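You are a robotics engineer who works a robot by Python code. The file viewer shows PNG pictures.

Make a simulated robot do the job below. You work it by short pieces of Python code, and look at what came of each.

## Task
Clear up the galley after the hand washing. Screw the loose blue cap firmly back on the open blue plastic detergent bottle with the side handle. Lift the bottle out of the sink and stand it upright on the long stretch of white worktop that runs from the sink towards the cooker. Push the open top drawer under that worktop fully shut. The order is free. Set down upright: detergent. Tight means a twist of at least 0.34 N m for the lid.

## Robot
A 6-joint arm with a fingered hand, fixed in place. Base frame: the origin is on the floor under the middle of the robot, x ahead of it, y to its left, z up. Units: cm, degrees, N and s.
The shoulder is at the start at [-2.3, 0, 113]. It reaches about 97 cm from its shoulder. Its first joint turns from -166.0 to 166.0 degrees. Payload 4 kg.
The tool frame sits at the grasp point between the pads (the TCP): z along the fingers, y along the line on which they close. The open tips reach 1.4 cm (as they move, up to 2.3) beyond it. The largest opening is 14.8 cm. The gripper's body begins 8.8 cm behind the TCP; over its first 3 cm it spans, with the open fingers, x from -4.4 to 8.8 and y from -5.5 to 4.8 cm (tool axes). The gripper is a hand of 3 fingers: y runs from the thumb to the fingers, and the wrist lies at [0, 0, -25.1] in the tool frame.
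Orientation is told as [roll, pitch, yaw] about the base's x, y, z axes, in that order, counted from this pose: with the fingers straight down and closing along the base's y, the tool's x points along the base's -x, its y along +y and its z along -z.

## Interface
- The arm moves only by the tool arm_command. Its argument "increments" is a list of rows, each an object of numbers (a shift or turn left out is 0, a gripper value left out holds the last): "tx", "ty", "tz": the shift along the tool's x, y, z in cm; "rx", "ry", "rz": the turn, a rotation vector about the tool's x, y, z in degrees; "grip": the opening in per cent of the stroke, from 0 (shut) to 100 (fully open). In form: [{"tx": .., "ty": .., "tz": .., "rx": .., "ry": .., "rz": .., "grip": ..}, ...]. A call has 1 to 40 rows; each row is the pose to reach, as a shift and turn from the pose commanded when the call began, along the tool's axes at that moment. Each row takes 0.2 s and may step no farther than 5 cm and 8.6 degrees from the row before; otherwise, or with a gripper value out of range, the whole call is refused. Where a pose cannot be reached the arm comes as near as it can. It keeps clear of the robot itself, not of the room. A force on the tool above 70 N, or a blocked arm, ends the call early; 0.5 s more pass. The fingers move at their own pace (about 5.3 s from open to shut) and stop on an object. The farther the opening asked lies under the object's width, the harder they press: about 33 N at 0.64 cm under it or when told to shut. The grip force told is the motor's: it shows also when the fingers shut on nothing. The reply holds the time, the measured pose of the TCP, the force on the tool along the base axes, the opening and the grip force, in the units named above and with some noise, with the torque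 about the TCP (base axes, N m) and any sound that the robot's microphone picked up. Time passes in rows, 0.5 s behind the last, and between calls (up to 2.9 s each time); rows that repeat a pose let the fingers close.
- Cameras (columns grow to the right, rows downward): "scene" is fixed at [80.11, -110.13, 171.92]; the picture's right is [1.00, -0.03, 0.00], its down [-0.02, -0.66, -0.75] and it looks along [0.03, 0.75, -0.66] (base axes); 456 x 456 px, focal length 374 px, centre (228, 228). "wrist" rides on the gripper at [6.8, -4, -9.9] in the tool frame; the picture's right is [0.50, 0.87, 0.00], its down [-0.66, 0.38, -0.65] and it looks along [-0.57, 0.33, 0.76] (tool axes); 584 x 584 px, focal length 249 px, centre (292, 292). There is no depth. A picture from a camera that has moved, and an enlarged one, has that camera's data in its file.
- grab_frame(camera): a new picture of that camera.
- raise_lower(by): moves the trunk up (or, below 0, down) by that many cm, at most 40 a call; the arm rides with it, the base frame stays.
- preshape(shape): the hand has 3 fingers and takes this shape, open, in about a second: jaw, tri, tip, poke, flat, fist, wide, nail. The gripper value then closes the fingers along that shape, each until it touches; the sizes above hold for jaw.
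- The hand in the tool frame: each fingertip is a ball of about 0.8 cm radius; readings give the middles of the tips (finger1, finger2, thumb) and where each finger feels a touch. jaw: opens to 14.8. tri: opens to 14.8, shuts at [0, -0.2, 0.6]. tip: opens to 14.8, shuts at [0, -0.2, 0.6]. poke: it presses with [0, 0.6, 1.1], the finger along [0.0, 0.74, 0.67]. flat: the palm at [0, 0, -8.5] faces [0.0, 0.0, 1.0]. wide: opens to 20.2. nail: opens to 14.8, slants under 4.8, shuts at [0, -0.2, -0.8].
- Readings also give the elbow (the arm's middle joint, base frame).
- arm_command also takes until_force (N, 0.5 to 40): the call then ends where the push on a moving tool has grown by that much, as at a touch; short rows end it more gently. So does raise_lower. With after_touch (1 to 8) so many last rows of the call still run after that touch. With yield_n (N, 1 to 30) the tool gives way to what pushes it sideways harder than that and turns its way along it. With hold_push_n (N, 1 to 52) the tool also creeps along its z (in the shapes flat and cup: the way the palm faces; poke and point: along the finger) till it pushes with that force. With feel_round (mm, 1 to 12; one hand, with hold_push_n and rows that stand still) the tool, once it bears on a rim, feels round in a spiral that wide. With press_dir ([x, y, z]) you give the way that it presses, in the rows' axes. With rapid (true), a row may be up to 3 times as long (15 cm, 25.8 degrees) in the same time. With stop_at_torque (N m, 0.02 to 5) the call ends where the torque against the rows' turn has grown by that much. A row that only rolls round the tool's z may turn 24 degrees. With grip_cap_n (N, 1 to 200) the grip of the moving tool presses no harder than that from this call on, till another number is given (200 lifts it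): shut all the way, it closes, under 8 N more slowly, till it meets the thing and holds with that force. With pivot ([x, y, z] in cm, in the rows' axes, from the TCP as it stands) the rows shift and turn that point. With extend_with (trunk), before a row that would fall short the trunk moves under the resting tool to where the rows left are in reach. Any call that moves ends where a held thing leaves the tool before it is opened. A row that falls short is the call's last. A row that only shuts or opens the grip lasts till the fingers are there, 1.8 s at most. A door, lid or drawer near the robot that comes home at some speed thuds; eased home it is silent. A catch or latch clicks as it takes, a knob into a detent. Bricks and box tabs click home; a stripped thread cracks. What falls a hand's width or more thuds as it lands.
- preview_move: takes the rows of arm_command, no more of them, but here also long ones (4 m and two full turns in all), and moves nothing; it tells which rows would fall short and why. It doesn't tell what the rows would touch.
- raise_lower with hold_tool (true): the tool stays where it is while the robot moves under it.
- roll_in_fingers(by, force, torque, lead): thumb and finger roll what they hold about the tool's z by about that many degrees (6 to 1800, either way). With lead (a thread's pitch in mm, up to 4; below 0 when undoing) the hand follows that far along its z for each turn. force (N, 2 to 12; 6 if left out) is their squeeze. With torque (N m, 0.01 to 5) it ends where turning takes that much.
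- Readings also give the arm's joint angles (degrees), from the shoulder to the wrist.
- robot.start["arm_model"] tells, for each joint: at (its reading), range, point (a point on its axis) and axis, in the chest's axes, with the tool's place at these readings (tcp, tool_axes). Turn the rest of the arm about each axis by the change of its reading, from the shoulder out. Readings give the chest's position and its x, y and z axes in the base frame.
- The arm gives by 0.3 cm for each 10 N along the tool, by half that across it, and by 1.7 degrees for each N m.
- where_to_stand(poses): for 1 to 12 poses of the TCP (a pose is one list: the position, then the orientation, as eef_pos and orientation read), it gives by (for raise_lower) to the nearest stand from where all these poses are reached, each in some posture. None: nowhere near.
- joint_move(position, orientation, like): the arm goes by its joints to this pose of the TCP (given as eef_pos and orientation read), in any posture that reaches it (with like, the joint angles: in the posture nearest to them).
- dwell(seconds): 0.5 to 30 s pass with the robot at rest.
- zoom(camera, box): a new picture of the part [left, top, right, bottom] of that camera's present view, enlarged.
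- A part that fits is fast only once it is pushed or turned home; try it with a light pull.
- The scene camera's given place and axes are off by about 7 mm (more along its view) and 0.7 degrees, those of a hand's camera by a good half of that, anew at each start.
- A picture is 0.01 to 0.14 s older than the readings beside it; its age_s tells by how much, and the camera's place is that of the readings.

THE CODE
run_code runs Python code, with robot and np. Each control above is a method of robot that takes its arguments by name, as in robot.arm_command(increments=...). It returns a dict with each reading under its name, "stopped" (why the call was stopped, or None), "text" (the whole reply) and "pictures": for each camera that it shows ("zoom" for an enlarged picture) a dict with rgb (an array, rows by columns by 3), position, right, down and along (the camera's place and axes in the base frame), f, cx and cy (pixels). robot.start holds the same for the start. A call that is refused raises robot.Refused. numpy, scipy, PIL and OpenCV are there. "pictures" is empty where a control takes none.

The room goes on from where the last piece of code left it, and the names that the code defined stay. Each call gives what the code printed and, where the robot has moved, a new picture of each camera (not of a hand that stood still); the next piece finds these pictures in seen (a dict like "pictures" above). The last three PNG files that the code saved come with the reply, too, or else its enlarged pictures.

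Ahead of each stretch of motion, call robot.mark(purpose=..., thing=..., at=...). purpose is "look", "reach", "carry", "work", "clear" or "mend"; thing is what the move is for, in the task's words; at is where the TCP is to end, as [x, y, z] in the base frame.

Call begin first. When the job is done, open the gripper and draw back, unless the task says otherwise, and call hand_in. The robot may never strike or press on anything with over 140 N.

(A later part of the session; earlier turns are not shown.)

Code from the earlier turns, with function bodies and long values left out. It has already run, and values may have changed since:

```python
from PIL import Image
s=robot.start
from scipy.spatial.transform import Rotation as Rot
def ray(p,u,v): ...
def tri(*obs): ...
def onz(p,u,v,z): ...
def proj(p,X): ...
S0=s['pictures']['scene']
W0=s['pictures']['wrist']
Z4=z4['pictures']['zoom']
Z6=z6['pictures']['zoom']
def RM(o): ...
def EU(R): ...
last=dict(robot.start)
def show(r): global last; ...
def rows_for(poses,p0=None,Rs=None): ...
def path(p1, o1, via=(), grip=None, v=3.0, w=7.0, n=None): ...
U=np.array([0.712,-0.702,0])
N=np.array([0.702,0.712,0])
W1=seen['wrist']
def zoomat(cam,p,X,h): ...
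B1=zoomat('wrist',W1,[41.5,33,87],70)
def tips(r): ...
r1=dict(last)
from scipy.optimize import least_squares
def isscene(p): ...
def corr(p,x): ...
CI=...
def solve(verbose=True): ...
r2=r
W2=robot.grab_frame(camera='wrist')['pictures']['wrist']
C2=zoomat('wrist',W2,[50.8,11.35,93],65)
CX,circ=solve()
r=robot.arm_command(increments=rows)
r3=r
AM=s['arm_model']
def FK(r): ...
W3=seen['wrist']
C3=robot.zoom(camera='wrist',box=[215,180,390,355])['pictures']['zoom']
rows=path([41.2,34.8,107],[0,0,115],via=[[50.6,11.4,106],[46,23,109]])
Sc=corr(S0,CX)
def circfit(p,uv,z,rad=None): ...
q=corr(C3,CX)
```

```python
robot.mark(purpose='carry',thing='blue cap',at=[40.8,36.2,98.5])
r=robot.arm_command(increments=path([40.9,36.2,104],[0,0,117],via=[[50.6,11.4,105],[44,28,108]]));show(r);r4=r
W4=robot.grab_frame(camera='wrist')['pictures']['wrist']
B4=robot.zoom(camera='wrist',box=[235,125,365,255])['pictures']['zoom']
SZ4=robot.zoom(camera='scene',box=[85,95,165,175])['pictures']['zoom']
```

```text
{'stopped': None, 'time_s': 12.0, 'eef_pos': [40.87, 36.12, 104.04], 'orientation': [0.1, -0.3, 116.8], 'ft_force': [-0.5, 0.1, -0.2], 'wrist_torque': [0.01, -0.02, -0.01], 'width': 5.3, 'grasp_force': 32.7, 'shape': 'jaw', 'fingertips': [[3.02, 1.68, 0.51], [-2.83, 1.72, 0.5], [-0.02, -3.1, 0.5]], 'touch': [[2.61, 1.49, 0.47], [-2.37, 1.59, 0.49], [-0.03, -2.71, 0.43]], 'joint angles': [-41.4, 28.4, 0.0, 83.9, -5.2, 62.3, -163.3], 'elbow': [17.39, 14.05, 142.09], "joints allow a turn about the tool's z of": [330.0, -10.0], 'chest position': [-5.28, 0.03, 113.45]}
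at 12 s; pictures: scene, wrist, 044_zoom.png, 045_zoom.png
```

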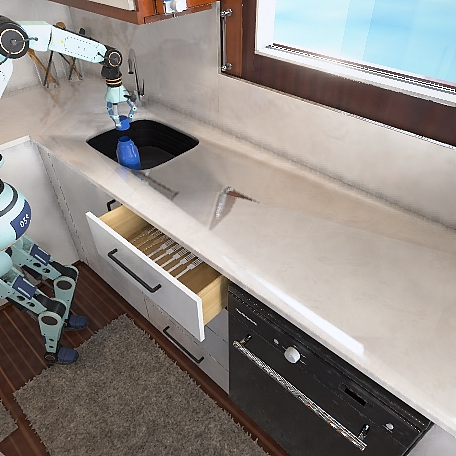

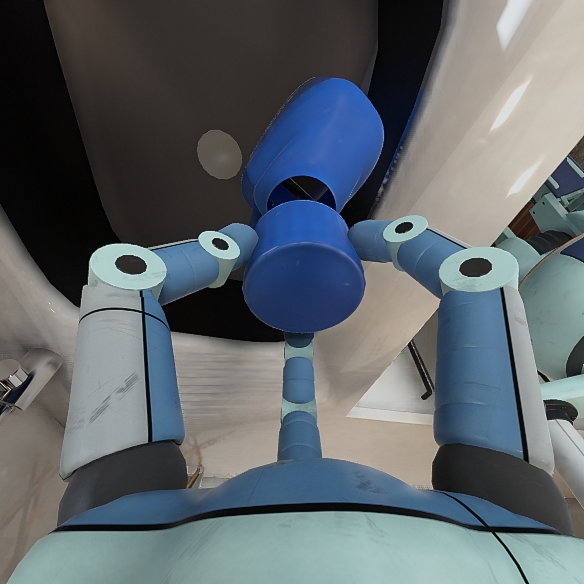

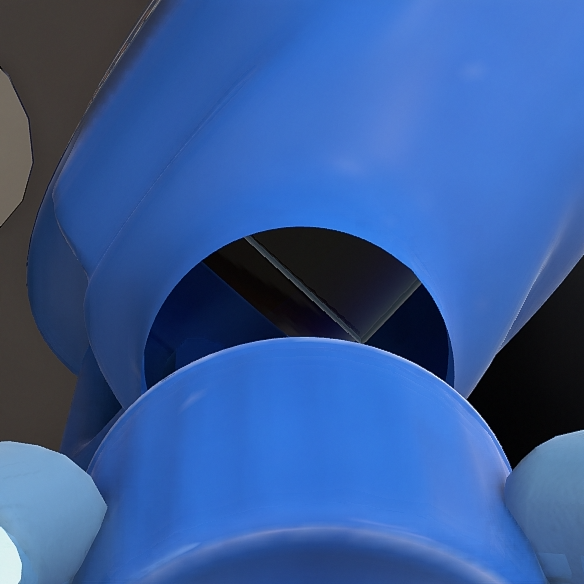

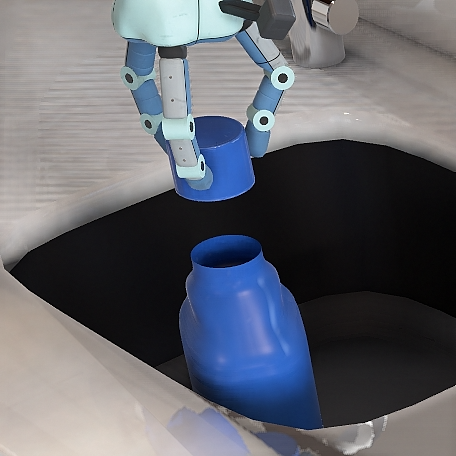

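```python
uv=[(145,365),(156,315),(203,260),(250,235),(300,226),(360,238),(412,270),(443,320),(454,370)]
CI['neck'].append((B4,uv))
CX,circ=solve()
q=corr(B4,CX)
for z in (95.6,95.9,96.2): print(z,circfit(q,uv,z))
cuv=[(305,336),(225,352),(150,388),(385,349),(455,388),(110,428),(495,434)]
print('cap rim',circfit(q,cuv,104.04-2.84))
print(FK(last)[0],EU(FK(last)[1]))
R=RM(last['orientation']);print('cap ctr',np.array(last['eef_pos'])+R@[0,.24,2.84])
BB=robot.zoom(camera='wrist',box=[200,30,440,270])['pictures']['zoom']
```

```text
cost 11.950174586442278 cams [-0.24  0.35 -0.37  0.5  -0.11  0.43 -0.28  0.26  0.15 -0.09 -0.01 -0.22]
cap [50.85 11.38 93.89] [0.1  0.19 0.23]
v1 [48.01 20.35 89.96] [0.12 0.26 0.29]
v2 [43.78 21.68 90.21] [0.14 0.28 0.3 ]
v3 [51.9  21.13 89.96] [0.13 0.29 0.29]
d1 [31.25 -2.81 86.61] [0.14 0.09 0.25]
d2 [32.44 -1.64 86.67] [0.14 0.09 0.26]
m1 [51.3   9.69 93.8 ] [0.1  0.42 1.02]
m2 [48.98 10.73 93.72] [0.12 0.31 0.65]
circle neck [40.7  35.94 95.99  2.6 ] [0.12 0.13 0.14 0.03]
circle cap [50.85 11.35 93.94  2.78] [0.09 0.17 0.16 0.05]
95.6 (array([40.57, 35.98,  2.63]), np.float64(0.03))
95.9 (array([40.68, 35.92,  2.58]), np.float64(0.03))
96.2 (array([40.8 , 35.86,  2.54]), np.float64(0.03))
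cap rim (array([40.73, 36.06,  2.96]), np.float64(0.03))
[ 40.97029342  36.19306545 104.13160566] [ 7.50596223e-02 -2.27554420e-01  1.16892270e+02]
cap ctr [ 40.64465181  36.02282557 101.20046213]
at 12 s; pictures: 047_zoom.png
```

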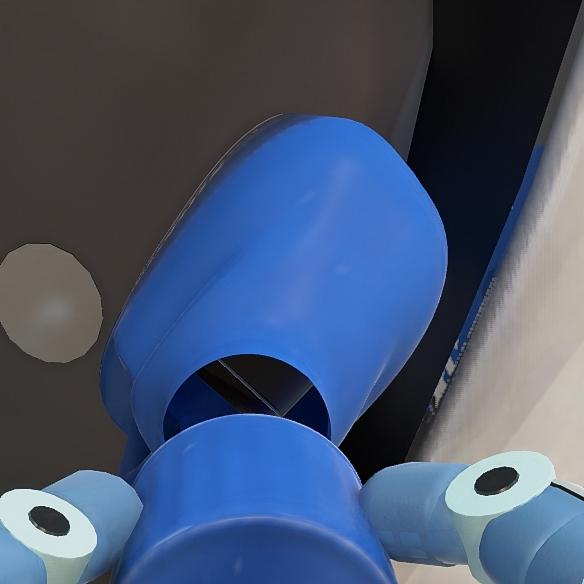

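```python
robot.mark(purpose='carry',thing='blue cap',at=[40.85,36.0,97.6])
Rg=RM([0,0,117])
zs=[103.3,102.3,101.3,100.4,99.7,99.3,99.0,98.7,98.4,98.1,97.8,97.5,97.2,96.9,96.6,96.3,96.0]
r=robot.arm_command(increments=rows_for([([40.85,36.0,z],Rg) for z in zs]),until_force=5);show(r);r5=r
SZ5=robot.zoom(camera='scene',box=[88,100,164,176])['pictures']['zoom']
```

```text
{'stopped': "stopped in row 4: the force on the tool changed by as much as was asked; the commanded pose now lies on the row's line, as far along as the tool got", 'time_s': 13.8, 'eef_pos': [40.92, 36.09, 101.56], 'orientation': [0.3, 0.1, 117.3], 'ft_force': [0.8, 0.0, 1.3], 'wrist_torque': [0.04, 0.01, 0.02], 'width': 5.31, 'grasp_force': 33.1, 'shape': 'jaw', 'fingertips': [[3.02, 1.68, 0.51], [-2.83, 1.72, 0.5], [-0.02, -3.1, 0.5]], 'touch': [[2.51, 1.44, 0.51], [-2.44, 1.64, 0.48], [0.03, -2.72, 0.52]], 'joint angles': [-41.2, 30.0, 0.0, 85.6, -5.6, 59.4, -163.4], 'elbow': [17.92, 14.68, 141.23], "joints allow a turn about the tool's z of": [330.0, -10.0], 'chest position': [-5.29, 0.01, 113.45], 'stopped in row 4': "the force on the tool changed by as much as was asked; the commanded pose now lies on the row's line, as far along as the tool got"}
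at 14 s; pictures: scene, wrist, 049_zoom.png
```

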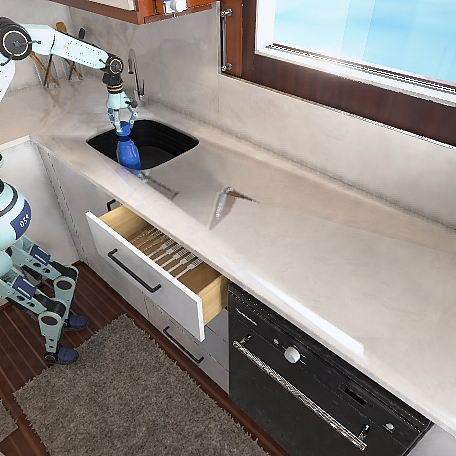

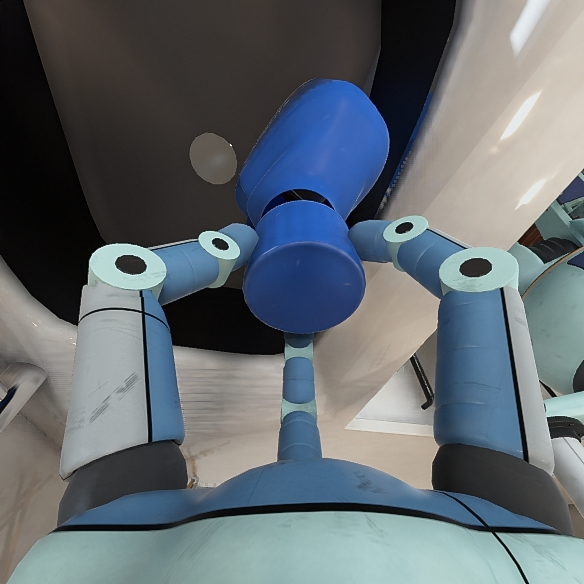

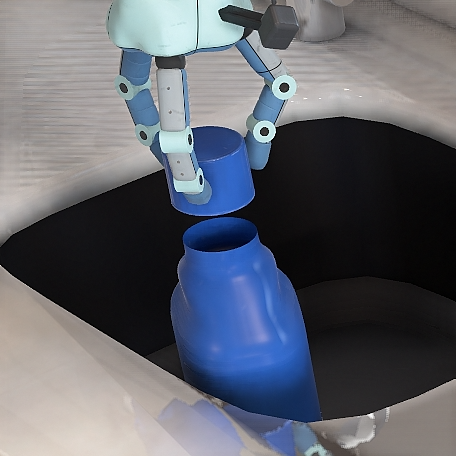

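```python
B5=robot.zoom(camera='wrist',box=[235,125,365,255])['pictures']['zoom']
SZ5b=robot.zoom(camera='scene',box=[85,95,165,175])['pictures']['zoom']
A=robot.zoom(camera='scene',box=[0,0,180,180])['pictures']['zoom']
d=np.abs(SZ5b['rgb'].astype(int)-SZ4['rgb']).clip(0,63)*4
Image.fromarray(np.hstack([SZ5b['rgb'],d.astype(np.uint8)])).save('d.png')
Image.fromarray(B5['rgb']).save('b5.png');Image.fromarray(A['rgb']).save('a.png')
print(r5['text'])
```

```text
time_s: 13.8
eef_pos: [40.92, 36.09, 101.56]
orientation: [0.3, 0.1, 117.3]
ft_force: [0.8, 0.0, 1.3]
wrist_torque: [0.04, 0.01, 0.02]
width: 5.31
grasp_force: 33.1
shape: jaw
fingertips: [[3.02, 1.68, 0.51], [-2.83, 1.72, 0.5], [-0.02, -3.1, 0.5]]
touch: [[2.51, 1.44, 0.51], [-2.44, 1.64, 0.48], [0.03, -2.72, 0.52]]
joint angles: [-41.2, 30.0, 0.0, 85.6, -5.6, 59.4, -163.4]
elbow: [17.92, 14.68, 141.23]
joints allow a turn about the tool's z of: [330.0, -10.0]
trunk travel left (down, up): [-27.9, 3.8]
chest position: [-5.29, 0.01, 113.45]
chest axes: [[0.9918, 0.0, -0.1276], [0.0, 1.0, 0.0002], [0.1276, -0.0002, 0.9918]]
stopped in row 4: the force on the tool changed by as much as was asked; the commanded pose now lies on the row's line, as far along as the tool got
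at 14 s; pictures: d.png, b5.png, a.png
```

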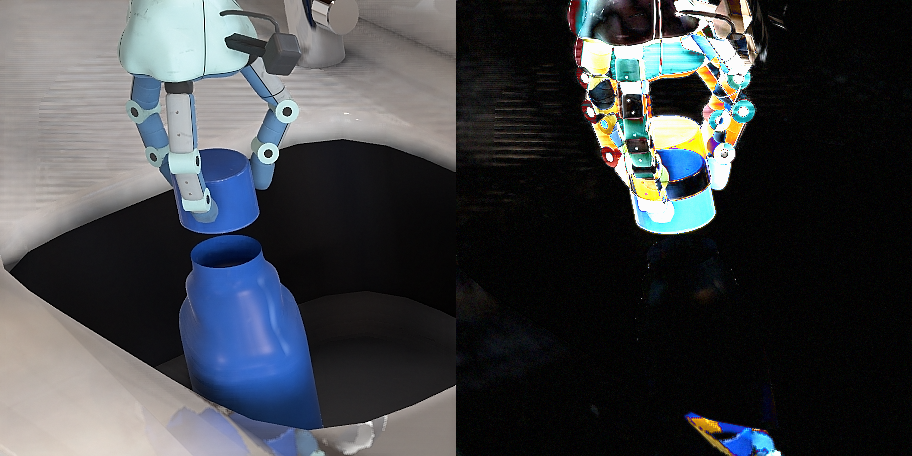

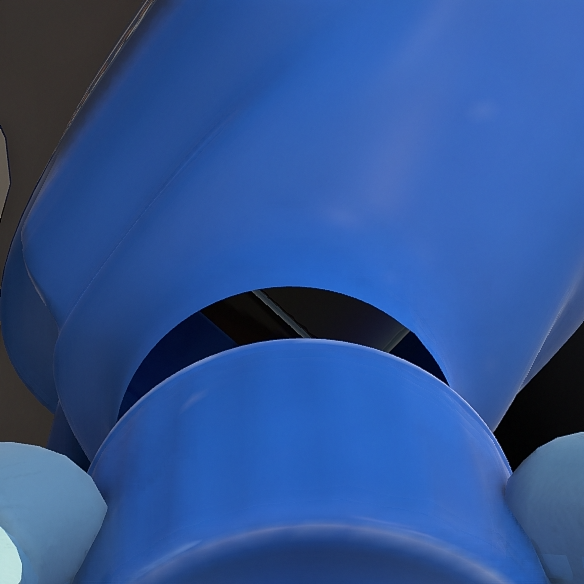

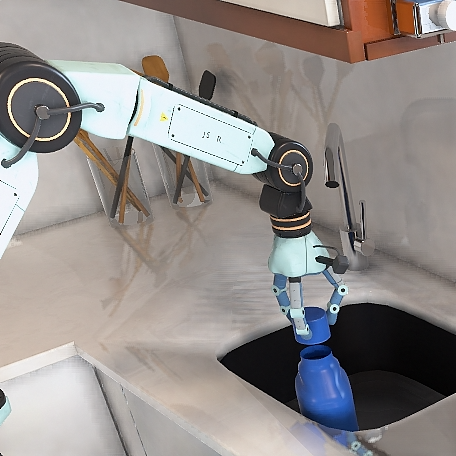

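```python
uv5=[(120,410),(150,352),(200,311),(252,290),(290,286),(350,297),(410,330),(445,377)]
cuv5=[(305,338),(225,353),(150,389),(385,351),(452,388),(110,429),(495,435)]
q=corr(B5,CX)
for z in (95.7,96,96.3): print(z,circfit(q,uv5,z),circfit(q,uv5,z,2.58),circfit(corr(B4,CX),uv,z))
print('cap rim',circfit(q,cuv5,101.56-2.84),circfit(q,cuv5,101.56-2.84,2.85))
print(FK(last)[0],EU(FK(last)[1]))
for p,rr in((B4,r4),(B5,r5)):
    P,R=FK(rr);print(P.round(2),EU(R).round(2),rr['eef_pos'],(R.T@(p['position']-P)).round(2),(R.T@p['along']).round(4),(R.T@p['right']).round(4))
q=corr(SZ5b,CX)
print('scene cap top',circfit(q,[(220,149),(252,162),(235,178),(240,152),(200,153)],102.6,2.8))
print('scene cap bottom',circfit(q,[(180,221),(195,231),(215,233),(240,229),(259,212)],98.72))
print('scene neck',circfit(q,[(191,254),(226,235),(262,248),(226,268),(203,241),(250,238)],96))
```

```text
95.7 (array([40.47, 36.05,  2.63]), np.float64(0.01)) (array([40.53, 36.02,  2.7 ]), np.float64(0.03)) (array([40.6 , 35.96,  2.62]), np.float64(0.03))
96 (array([40.6 , 35.98,  2.59]), np.float64(0.01)) (array([40.61, 35.98,  2.7 ]), np.float64(0.01)) (array([40.72, 35.9 ,  2.57]), np.float64(0.03))
96.3 (array([40.73, 35.91,  2.54]), np.float64(0.01)) (array([40.69, 35.93,  2.7 ]), np.float64(0.02)) (array([40.84, 35.84,  2.53]), np.float64(0.03))
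cap rim (array([40.53, 35.95,  2.97]), np.float64(0.03)) (array([40.64, 35.88,  2.7 ]), np.float64(0.04))
[ 40.89185667  36.007934   101.61349059] [3.88205913e-01 8.55257231e-02 1.17260329e+02]
[ 40.97  36.19 104.13] [ 8.0000e-02 -2.3000e-01  1.1689e+02] [40.87, 36.12, 104.04] [ 6.88 -4.   -9.8 ] [-0.566   0.3279  0.7564] [ 0.4994  0.8664 -0.0017]
[ 40.89  36.01 101.61] [3.9000e-01 9.0000e-02 1.1726e+02] [40.92, 36.09, 101.56] [ 6.79 -3.94 -9.84] [-0.5671  0.3272  0.7559] [0.5007 0.8656 0.001 ]
scene cap top (array([40.91, 36.19,  2.7 ]), np.float64(0.14))
scene cap bottom (array([40.66, 36.29,  2.87]), np.float64(0.08))
scene neck (array([40.66, 35.83,  2.61]), np.float64(0.1))
at 14 s; pictures: none, as the robot has not moved
```

```python
robot.mark(purpose='work',thing='blue cap',at=[40.85,36.0,99.2])
r=robot.arm_command(increments=[{'tx':0}]*10,hold_push_n=12,feel_round=5);show(r);r6=r
SZ6=robot.zoom(camera='scene',box=[85,95,165,175])['pictures']['zoom']
B6=robot.zoom(camera='wrist',box=[215,150,415,350])['pictures']['zoom']
```

```text
{'stopped': 'stopped in row 10: it sank and bears again, or is held from two sides; the commanded pose is now the measured one', 'time_s': 18.2, 'eef_pos': [40.85, 36.08, 98.25], 'orientation': [0.3, 0.4, 117.7], 'ft_force': [0.7, 0.4, 4.5], 'mean force': [0.41, 0.06, 3.76], 'wrist_torque': [-0.01, 0.01, -0.01], 'width': 5.29, 'grasp_force': 33.0, 'shape': 'jaw', 'fingertips': [[2.85, 1.79, 0.5], [-2.84, 1.68, 0.5], [-0.02, -3.1, 0.5]], 'touch': [[2.62, 1.57, 0.54], [-2.39, 1.54, 0.52], [-0.06, -2.72, 0.46]], 'joint angles': [-41.2, 32.4, 0.0, 87.3, -6.3, 55.4, -163.1], 'elbow': [18.72, 15.44, 139.96], "joints allow a turn about the tool's z of": [330.0, -10.0], 'the tool went since the first touch': [-0.09, 0.12, -3.28], 'chest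 position': [-5.29, 0.01, 113.44], 'stopped in row 10': 'it sank and bears again, or is held from two sides; the commanded pose is now the measured one'}
at 18 s; pictures: scene, wrist, 055_zoom.png, 056_zoom.png
```

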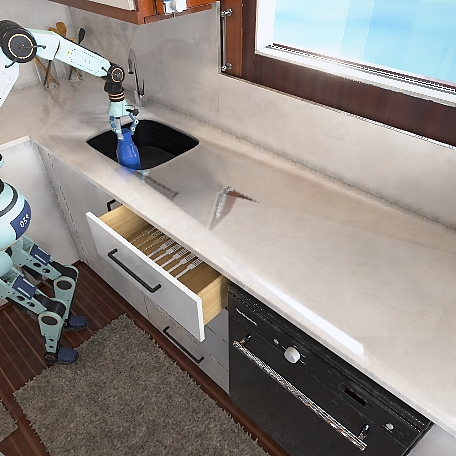

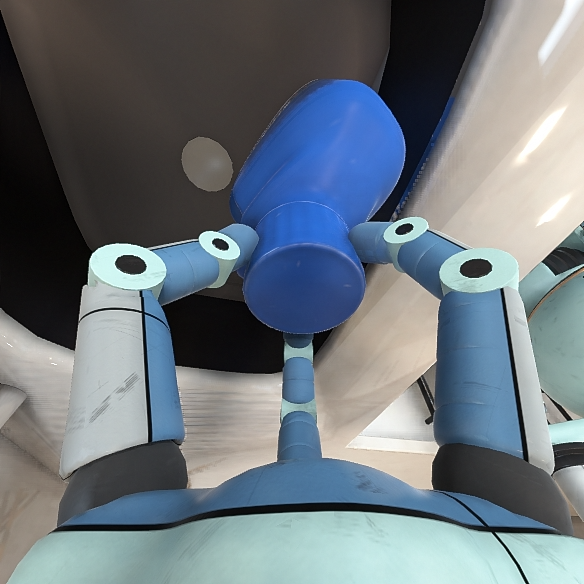

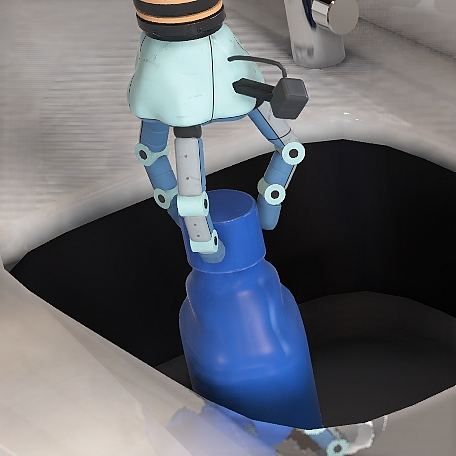

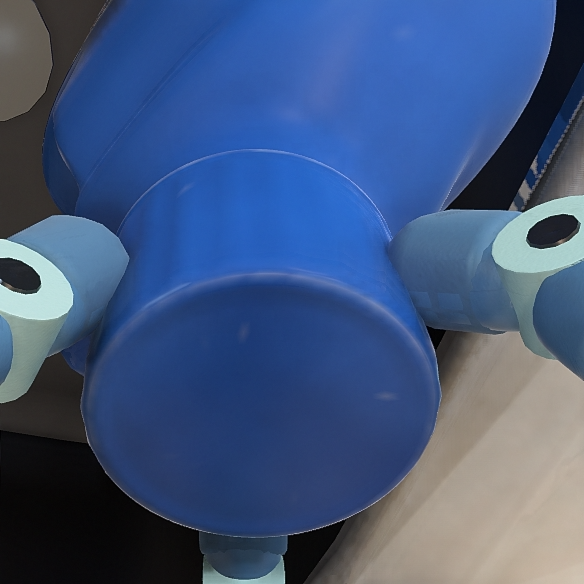

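```python
robot.mark(purpose='work',thing='blue cap',at=[40.85,36.0,97.9])
rows=[{'rz':a} for a in [4]+list(np.arange(12,250,8.).tolist())]
r=robot.arm_command(increments=rows,hold_push_n=12,stop_at_torque=0.25,pivot=[0.02,0.18,0]);show(r);r7=r
SZ7=robot.zoom(camera='scene',box=[85,95,165,175])['pictures']['zoom']
```

```text
{'stopped': None, 'time_s': 24.8, 'eef_pos': [40.41, 36.04, 97.94], 'orientation': [0.1, -0.4, -125.8], 'ft_force': [-0.1, -1.6, 11.3], 'wrist_torque': [0.01, 0.02, 0.07], 'width': 5.33, 'grasp_force': 33.0, 'shape': 'jaw', 'fingertips': [[2.94, 1.74, 0.41], [-2.76, 1.66, 0.52], [-0.02, -3.1, 0.5]], 'touch': [[2.62, 1.48, 0.37], [-2.44, 1.57, 0.46], [0.17, -2.54, 0.48]], 'joint angles': [-41.3, 32.5, 0.0, 88.0, -6.2, 54.6, 80.5], 'elbow': [18.72, 15.44, 139.96], "joints allow a turn about the tool's z of": [90.0, -250.0], 'chest position': [-5.29, -0.05, 113.31]}
at 25 s; pictures: scene, wrist, 059_zoom.png
```

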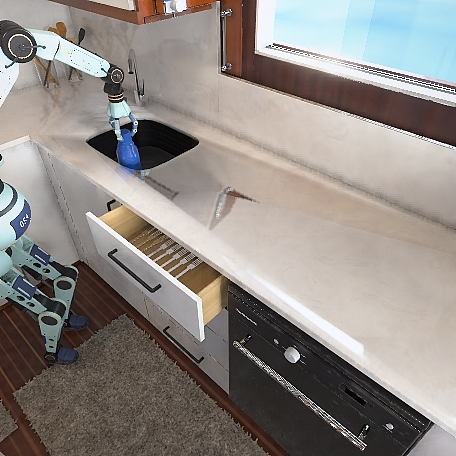

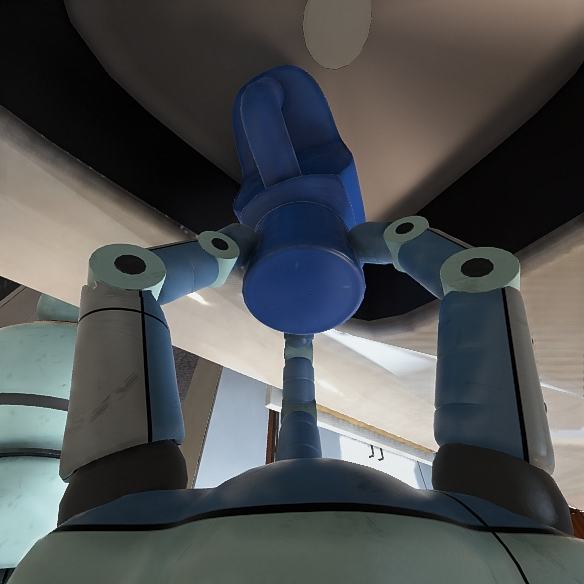

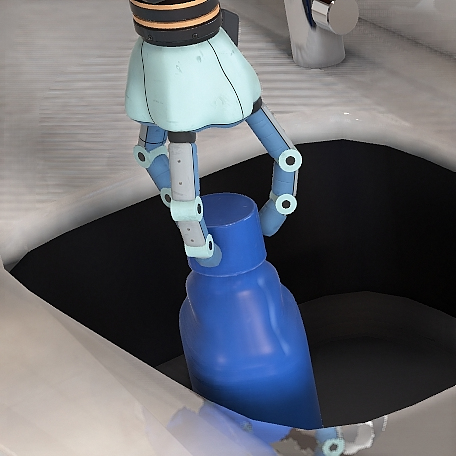

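```python
robot.mark(purpose='work',thing='blue cap',at=[40.6,35.9,97.7])
rows=[{'rz':float(a)} for a in np.arange(3,88,3.)]
r=robot.arm_command(increments=rows,hold_push_n=20,stop_at_torque=0.42,pivot=[0.02,0.15,0]);show(r);r8=r
SZ8=robot.zoom(camera='scene',box=[85,95,165,175])['pictures']['zoom']
```

```text
{'stopped': 'stopped in row 17: the torque grew by the amount asked; the commanded pose is now the measured one', 'time_s': 31.7, 'eef_pos': [40.76, 36.6, 97.78], 'orientation': [-0.3, 1.2, -171.5], 'ft_force': [-0.4, 2.4, 2.5], 'wrist_torque': [0.05, -0.14, 0.19], 'width': 5.33, 'grasp_force': 32.9, 'shape': 'jaw', 'fingertips': [[3.97, 0.96, 0.5], [-1.76, 2.21, 0.32], [-0.02, -3.12, 0.42]], 'touch': [[3.44, 0.92, 0.42], [-1.35, 1.93, 0.28], [0.1, -2.76, 0.38]], 'joint angles': [-41.5, 32.1, 0.0, 88.6, -6.6, 52.7, 126.6], 'elbow': [18.62, 15.03, 140.08], "joints allow a turn about the tool's z of": [40.0, -300.0], 'chest position': [-5.26, -0.04, 113.25], 'stopped in row 17': 'the torque grew by the amount asked; the commanded pose is now the measured one'}
at 32 s; pictures: scene, wrist, 062_zoom.png
```

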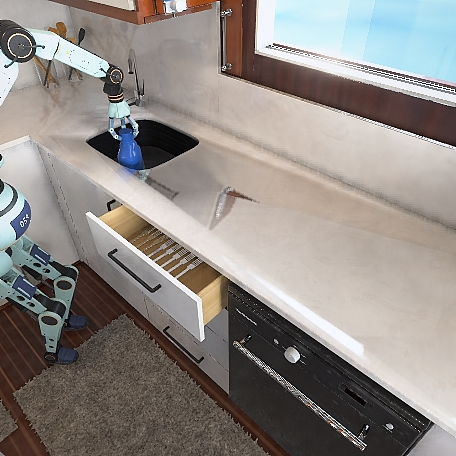

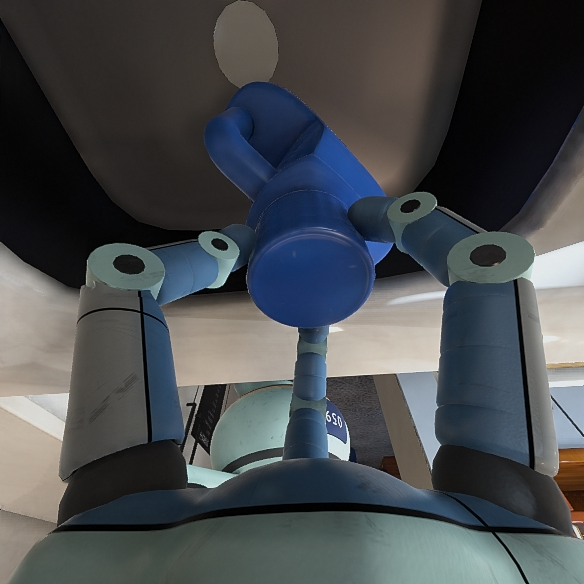

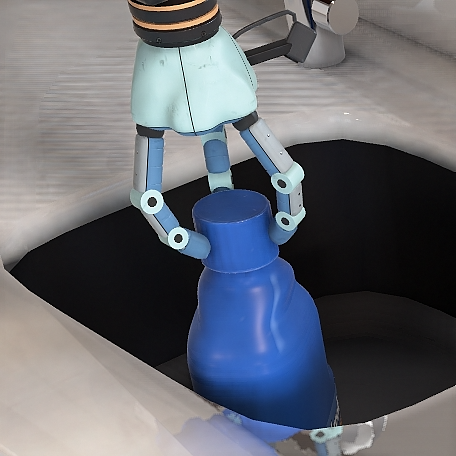

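```python
print(r8['text'])
W8=seen['wrist']
B8=robot.zoom(camera='wrist',box=[215,150,415,350])['pictures']['zoom']
B8b=robot.zoom(camera='wrist',box=[160,40,440,320])['pictures']['zoom']
Image.fromarray(np.hstack([SZ6['rgb'][130:456,130:380],SZ7['rgb'][130:456,130:380],SZ8['rgb'][130:456,130:380]])).resize((1500,652),Image.LANCZOS).save('cmp.png')
def gam(a,g=0.6): return (255*(a/255.)**g).astype(np.uint8)
Image.fromarray(gam(B8['rgb'])).save('b8.png');Image.fromarray(gam(B8b['rgb'],.5)).save('b8b.png')
```

```text
time_s: 31.7
eef_pos: [40.76, 36.6, 97.78]
orientation: [-0.3, 1.2, -171.5]
ft_force: [-0.4, 2.4, 2.5]
wrist_torque: [0.05, -0.14, 0.19]
width: 5.33
grasp_force: 32.9
shape: jaw
fingertips: [[3.97, 0.96, 0.5], [-1.76, 2.21, 0.32], [-0.02, -3.12, 0.42]]
touch: [[3.44, 0.92, 0.42], [-1.35, 1.93, 0.28], [0.1, -2.76, 0.38]]
joint angles: [-41.5, 32.1, 0.0, 88.6, -6.6, 52.7, 126.6]
elbow: [18.62, 15.03, 140.08]
joints allow a turn about the tool's z of: [40.0, -300.0]
trunk travel left (down, up): [-27.9, 3.8]
chest position: [-5.26, -0.04, 113.25]
chest axes: [[0.9918, 0.0, -0.1277], [0.0, 1.0, -0.0001], [0.1277, 0.0001, 0.9918]]
stopped in row 17: the torque grew by the amount asked; the commanded pose is now the measured one
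at 32 s; pictures: cmp.png, b8.png, b8b.png
```

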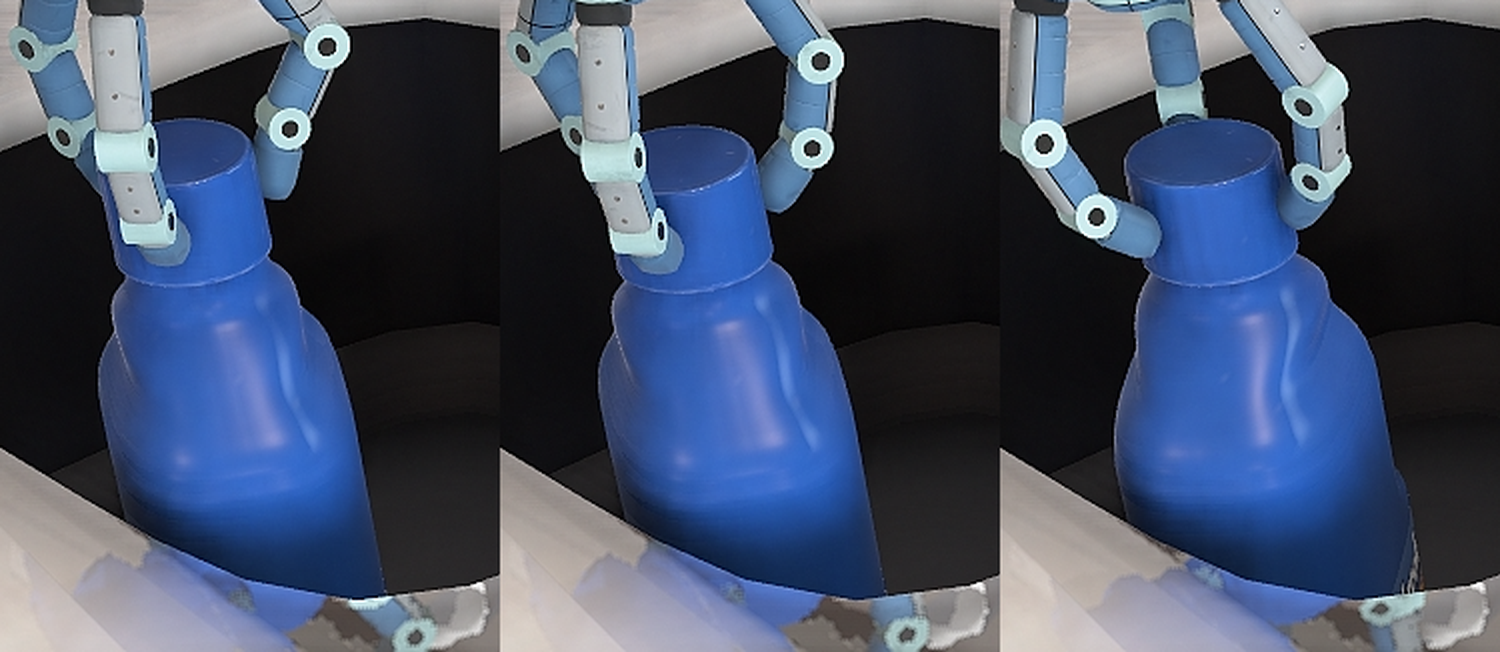

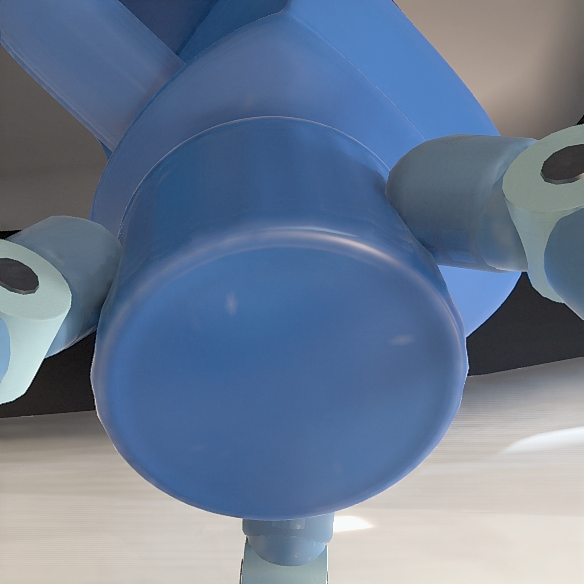

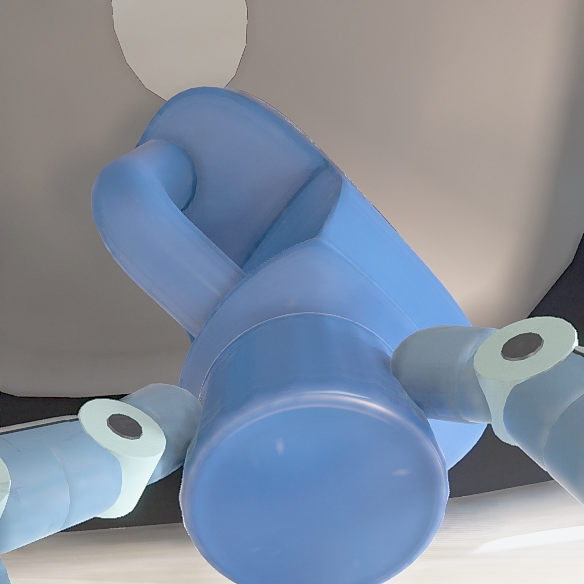

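```python
for z in (78,82,86): 
    x=onz(corr(BB,CX),440,290,z);print(z,x,x@N)
robot.mark(purpose='work',thing='blue cap',at=[40.8,36.6,97.6])
rows=[{'rz':float(a)} for a in [0.2,0.5]+list(np.arange(1,15,1.))]
r=robot.arm_command(increments=rows,hold_push_n=26,stop_at_torque=0.40,pivot=[0.78,0.09,0]);show(r);r9=r
SZ9=robot.zoom(camera='scene',box=[85,95,165,175])['pictures']['zoom']
B9=robot.zoom(camera='wrist',box=[160,40,440,320])['pictures']['zoom']
Image.fromarray(np.hstack([SZ7['rgb'][130:456,130:380],SZ8['rgb'][130:456,130:380],SZ9['rgb'][130:456,130:380]])).resize((1500,652),Image.LANCZOS).save('cmp.png')
Image.fromarray(np.hstack([gam(B8b['rgb'],.5),gam(B9['rgb'],.5)])).save('b9.png')
```

```text
78 [35.38 26.72 78.  ] 43.8614
82 [36.74 27.33 82.  ] 45.25044
86 [38.1  27.95 86.  ] 46.6466
{'stopped': None, 'time_s': 36.8, 'eef_pos': [40.87, 36.76, 97.66], 'orientation': [-0.9, 1.8, 175.3], 'ft_force': [-0.6, 2.9, 24.7], 'wrist_torque': [0.23, -0.32, 0.5], 'width': 5.36, 'grasp_force': 32.8, 'shape': 'jaw', 'fingertips': [[4.11, 0.7, 0.44], [-1.39, 2.28, 0.17], [-0.02, -3.12, 0.42]], 'touch': [[3.69, 0.62, 0.38], [-1.18, 1.92, 0.1], [0.2, -2.65, 0.36]], 'joint angles': [-41.8, 32.6, 0.0, 88.5, -7.1, 51.9, 140.5], 'elbow': [18.5, 15.68, 139.95], "joints allow a turn about the tool's z of": [30.0, -310.0], 'chest position': [-5.41, -0.02, 113.32]}
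at 37 s; pictures: scene, wrist, cmp.png, b9.png
```

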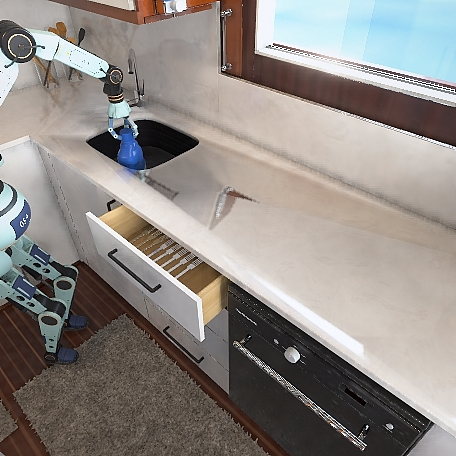

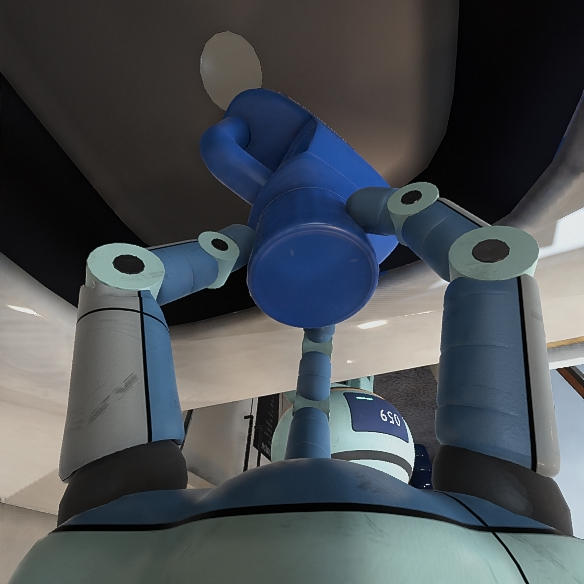

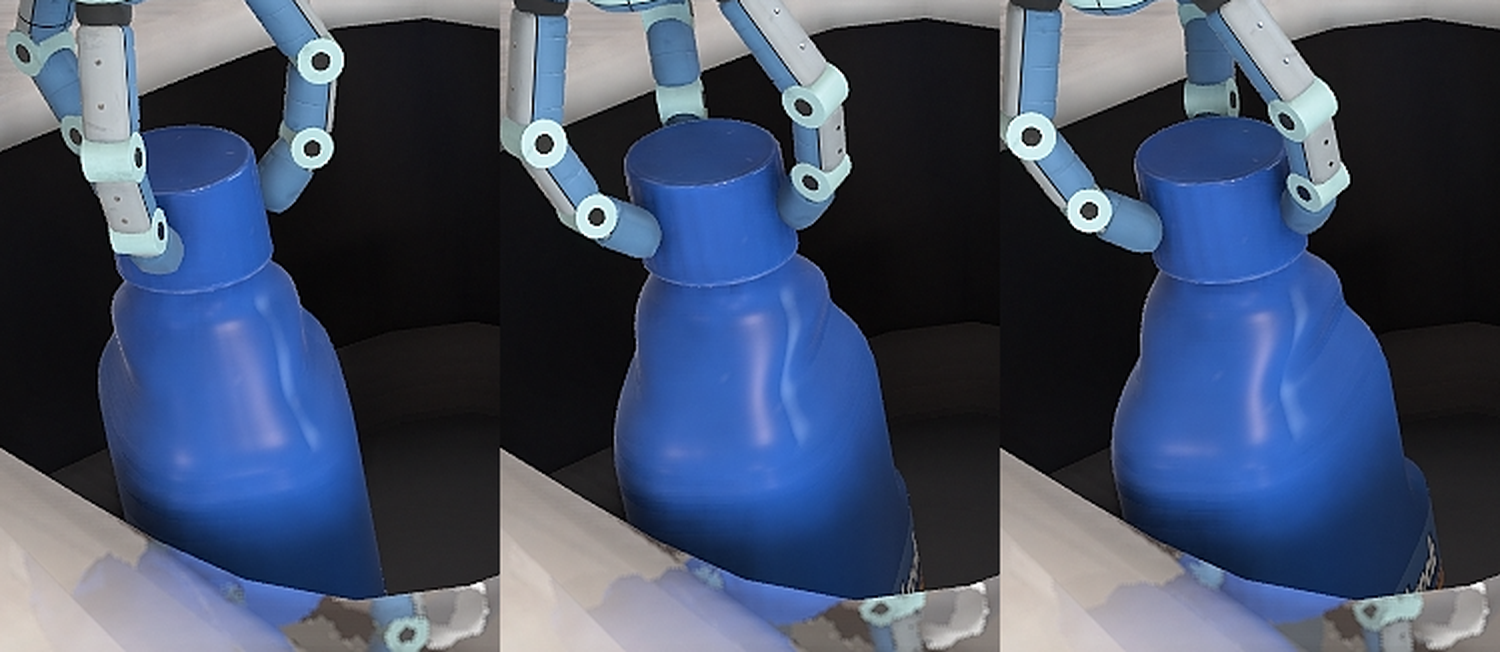

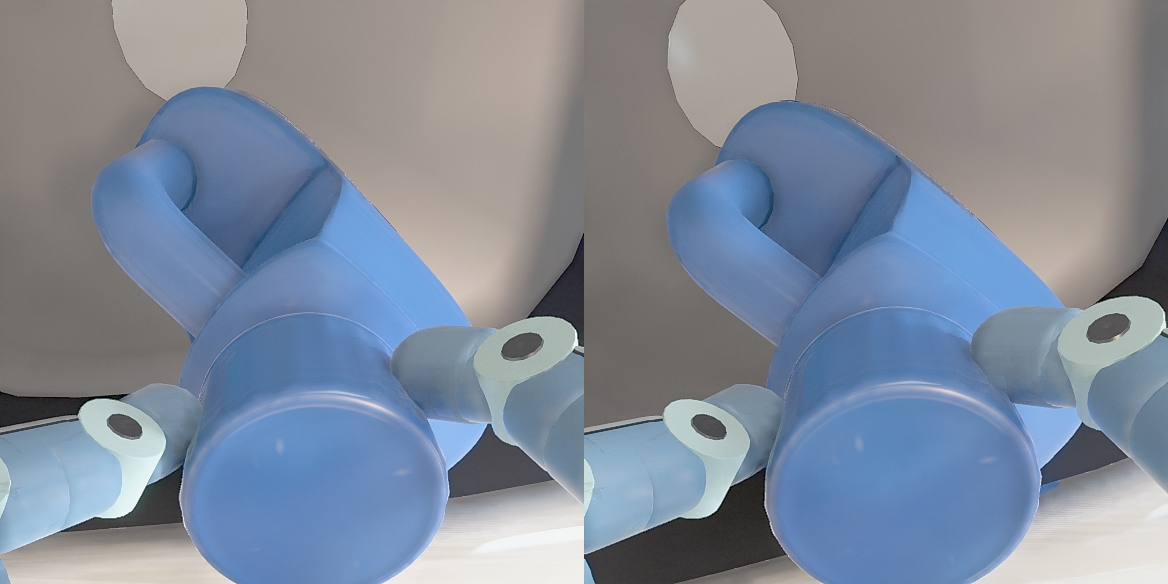

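```python
W9=seen['wrist']
c=lambda p:corr(p,CX)
print('drain',tri((c(B1),170,249),(c(W4),219,154),(c(W9),231,71),(c(W8),246,45)))
for nm,p,q,z in [('wall',W0,(200,421),90),('wall',W0,(440,397),90),('edge',W1,(310,0),87.5),('edge',W1,(430,212),87.5),('edge',W2,(440,0),87.5),('edge',W2,(497,205),87.5),('edge',Z4,(100,318),87.5),('edge',Z4,(580,213),87.5),('sinkfront',W1,(345,287),90),('sinkfront',W1,(420,362),90),('sinkside',W1,(240,290),90),('sinkside',W1,(180,340),90)]:
    x=onz(c(p),*q,z);print(nm,x,round(x@U,1),round(x@N,1))
for rad in (60,61,62,63):
    print(rad,[robot.where_to_stand(poses=[[rad,2,z,0,0,-130]])['text'] for z in (114,116,118,120,122)])
K=robot.zoom(camera='scene',box=[115,0,265,150])['pictures']['zoom']
```

```text
drain (array([45.87, 47.12, 70.54]), [0.05, 0.16, 0.11, 0.09])
wall [138.43  -5.53  90.  ] 102.4 93.2
wall [76.3  60.44 90.  ] 11.9 96.6
edge [48.98 -4.19 87.5 ] 37.8 31.4
edge [32.34 12.69 87.5 ] 14.1 31.7
edge [43.85  0.15 87.5 ] 31.1 30.9
edge [33.37 10.98 87.5 ] 16.1 31.2
edge [ 78.31 -32.66  87.5 ] 78.7 31.7
edge [36.59  8.82 87.5 ] 19.9 32.0
sinkfront [41.56 23.33 90.  ] 13.2 45.8
sinkfront [23.65 41.41 90.  ] -12.2 46.1
sinkside [56.9  24.64 90.  ] 23.2 57.5
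sinkside [68.75 36.94 90.  ] 23.0 74.6
60 ['by: 0.0', 'by: 0.0', 'by: None', 'by: None', 'by: None']
61 ['by: 0.0', 'by: None', 'by: None', 'by: None', 'by: None']
62 ['by: None', 'by: None', 'by: None', 'by: None', 'by: None']
63 ['by: None', 'by: None', 'by: None', 'by: None', 'by: None']
at 37 s; pictures: scene, wrist, 090_zoom.png
```

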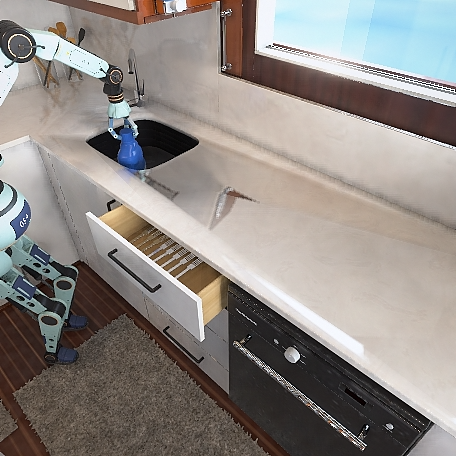

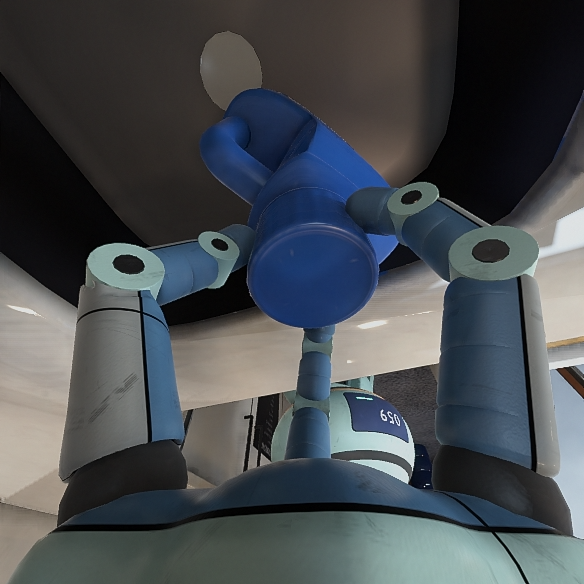

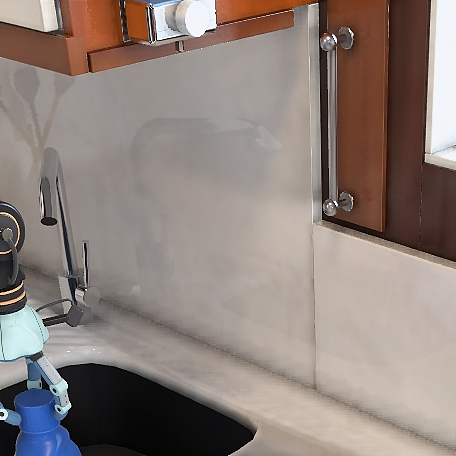

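```python
for z in (82,85,88): print('handle',onz(c(W9),220,148,z),onz(c(W9),258,190,z+5),'end',onz(c(W9),243,92,z-6))
def UN(u,n,z): return u*U+n*N+np.array([0,0,z])
def lean(yaw,deg,d=N):
    ax=np.cross([0,0,-1.],d);ax/=np.linalg.norm(ax)
    return Rot.from_rotvec(ax*np.radians(deg)).as_matrix()@RM([0,0,yaw])
for u,n in ((40,42),(41,42.5),(42,43),(43,44)):
    ps=[(UN(4,55.5,102),lean(180,2)),(UN(7,53,112),lean(215,8)),(UN(10,52,121),lean(225,8)),(UN(25,48,121.5),lean(230,6)),(UN(u,n,120),lean(230,1)),(UN(u,n,119),lean(230,0)),(UN(u,n,118),lean(230,0)),(UN(u,n,117),lean(230,0))]
    print(u,n,UN(u,n,0).round(1),robot.preview_move(increments=rows_for(ps))['text'])
```

```text
handle [40.84 44.47 82.  ] [40.5  40.11 87.  ] end [45.12 44.67 76.  ]
handle [41.59 43.99 85.  ] [41.47 40.14 90.  ] end [45.32 44.26 79.  ]
handle [42.34 43.51 88.  ] [42.45 40.17 93.  ] end [45.52 43.85 82.  ]
40 42 [58.   1.8  0. ] every row is in reach
fingertips at the last pose, as now bent (base frame): [[60.8, 4.2, 115.3], [58.4, -1.0, 115.6], [55.2, 3.6, 115.4]]
41 42.5 [59.   1.5  0. ] every row is in reach
fingertips at the last pose, as now bent (base frame): [[61.9, 3.8, 115.3], [59.4, -1.4, 115.6], [56.3, 3.2, 115.4]]
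42 43 [60.1  1.1  0. ] every row is in reach
fingertips at the last pose, as now bent (base frame): [[62.9, 3.5, 115.3], [60.5, -1.7, 115.6], [57.4, 2.9, 115.4]]
43 44 [61.5  1.1  0. ] every row is in reach
fingertips at the last pose, as now bent (base frame): [[64.3, 3.4, 115.2], [61.9, -1.8, 115.5], [58.8, 2.9, 115.4]]
at 37 s; pictures: scene, wrist
```

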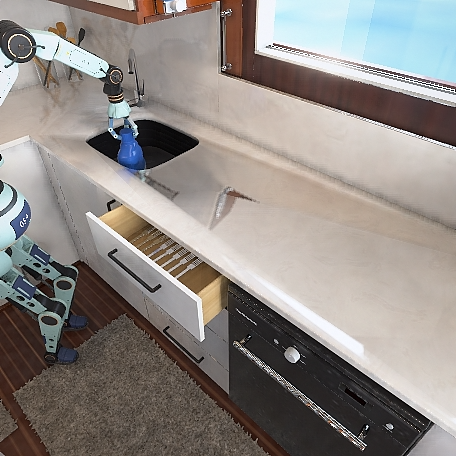

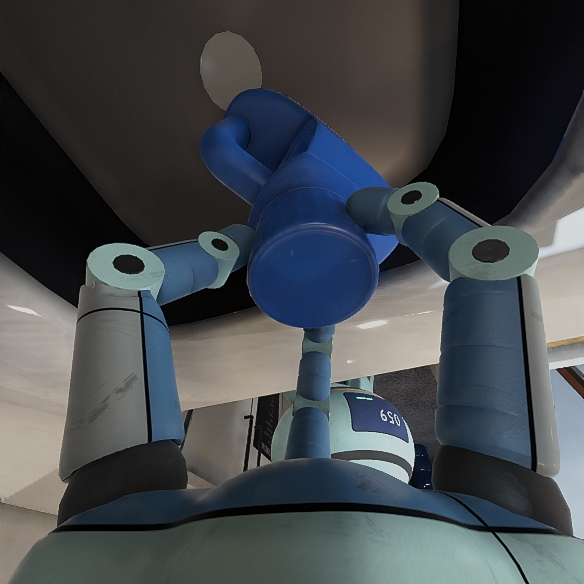

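```python
robot.mark(purpose='carry',thing='detergent bottle',at=UN(41,43,117.4).round(1).tolist())
r=robot.arm_command(increments=path(UN(4.5,55,104),lean(200,2),via=[UN(3.3,55,101)],n=9));show(r);r10=r
SZ10=robot.zoom(camera='scene',box=[75,85,175,185])['pictures']['zoom']
```

```text
{'stopped': None, 'time_s': 38.9, 'eef_pos': [41.93, 35.97, 102.81], 'orientation': [-0.4, 0.6, -161.0], 'ft_force': [-0.1, 0.3, -16.7], 'wrist_torque': [-0.03, 0.1, -0.02], 'width': 5.15, 'grasp_force': 33.0, 'shape': 'jaw', 'fingertips': [[4.01, 0.74, 0.46], [-1.6, 2.27, 0.31], [0.02, -3.05, 0.52]], 'touch': [[3.64, 0.67, 0.55], [-1.24, 1.97, 0.34], [0.24, -2.67, 0.49]], 'joint angles': [-40.5, 29.4, 0.0, 84.2, -5.1, 60.3, 113.7], 'elbow': [18.1, 14.09, 141.49], "joints allow a turn about the tool's z of": [50.0, -280.0], 'chest position': [-5.23, 0.05, 113.38]}
at 39 s; pictures: scene, wrist, 098_zoom.png
```

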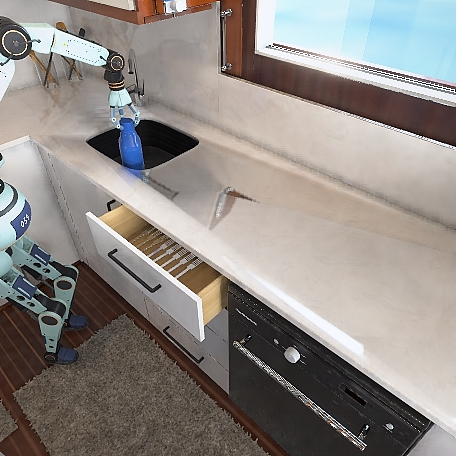

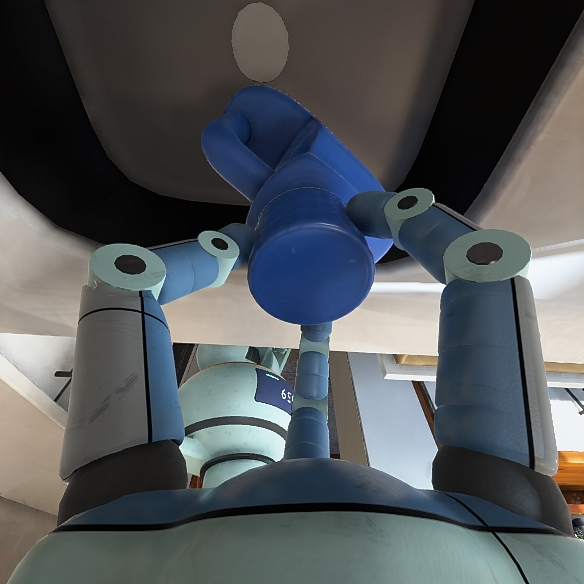

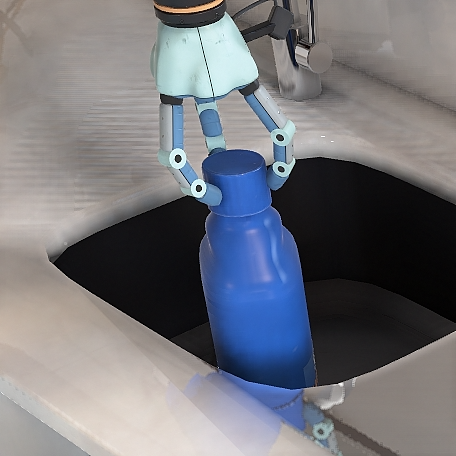

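```python
from scipy.interpolate import PchipInterpolator
def spline(wps,n,ramp=.18,grips=None):
    p0=np.array(last['eef_pos']);Rs=RM(last['orientation'])
    P=np.array([p0]+[w[0] for w in wps]);V=np.array([np.zeros(3)]+[Rot.from_matrix(Rs.T@w[1]).as_rotvec() for w in wps])
    L=np.r_[0,np.cumsum(np.linalg.norm(np.diff(P,axis=0),axis=1)+8*np.linalg.norm(np.diff(V,axis=0),axis=1))];L/=L[-1]
    x=(np.arange(n)+.5)/n; vel=np.minimum(1,np.minimum(x,1-x)/ramp); ss=np.minimum(1,np.cumsum(vel)/vel.sum())
    fp=PchipInterpolator(L,P);fv=PchipInterpolator(L,V)
    return [(fp(a),Rs@Rot.from_rotvec(fv(a)).as_matrix()) for a in ss]
ps=spline([(UN(7,52.8,111),lean(230,3.5)),(UN(9.5,52.3,118.6),lean(232,4)),(UN(14,51,121.2),lean(232,3.5)),(UN(27,47,121.3),lean(232,2)),(UN(41,43,119.3),lean(232,.5))],30)
rows=rows_for(ps);pv=robot.preview_move(increments=rows)['text'];print(pv)
if pv.startswith('every'):
    robot.mark(purpose='carry',thing='detergent bottle',at=UN(41,43,117.4).round(1).tolist())
    r=robot.arm_command(increments=rows);show(r);r11=r
    SZ11=robot.zoom(camera='scene',box=[90,85,230,225])['pictures']['zoom']
```

```text
every row is in reach
fingertips at the last pose, as now bent (base frame): [[62.4, 4.3, 118.6], [60.1, -1.0, 118.7], [56.8, 3.6, 118.6]]
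{'stopped': None, 'time_s': 45.9, 'eef_pos': [59.21, 1.67, 118.87], 'orientation': [-0.4, 0.9, -128.4], 'ft_force': [-0.5, 0.5, -16.0], 'wrist_torque': [-0.05, 0.11, 0.03], 'width': 5.1, 'grasp_force': 33.4, 'shape': 'jaw', 'fingertips': [[4.13, 0.72, 0.5], [-1.49, 2.23, 0.28], [-0.01, -3.17, 0.48]], 'touch': [[3.67, 0.57, 0.47], [-1.08, 2.06, 0.29], [0.25, -2.76, 0.49]], 'joint angles': [-1.3, 32.0, 0.0, 49.3, 0.8, 90.9, 39.7], 'elbow': [24.79, 0.55, 139.65], "joints allow a turn about the tool's z of": [130.0, -210.0], 'chest position': [-5.2, 0.06, 113.34]}
at 46 s; pictures: scene, wrist, 102_zoom.png
```

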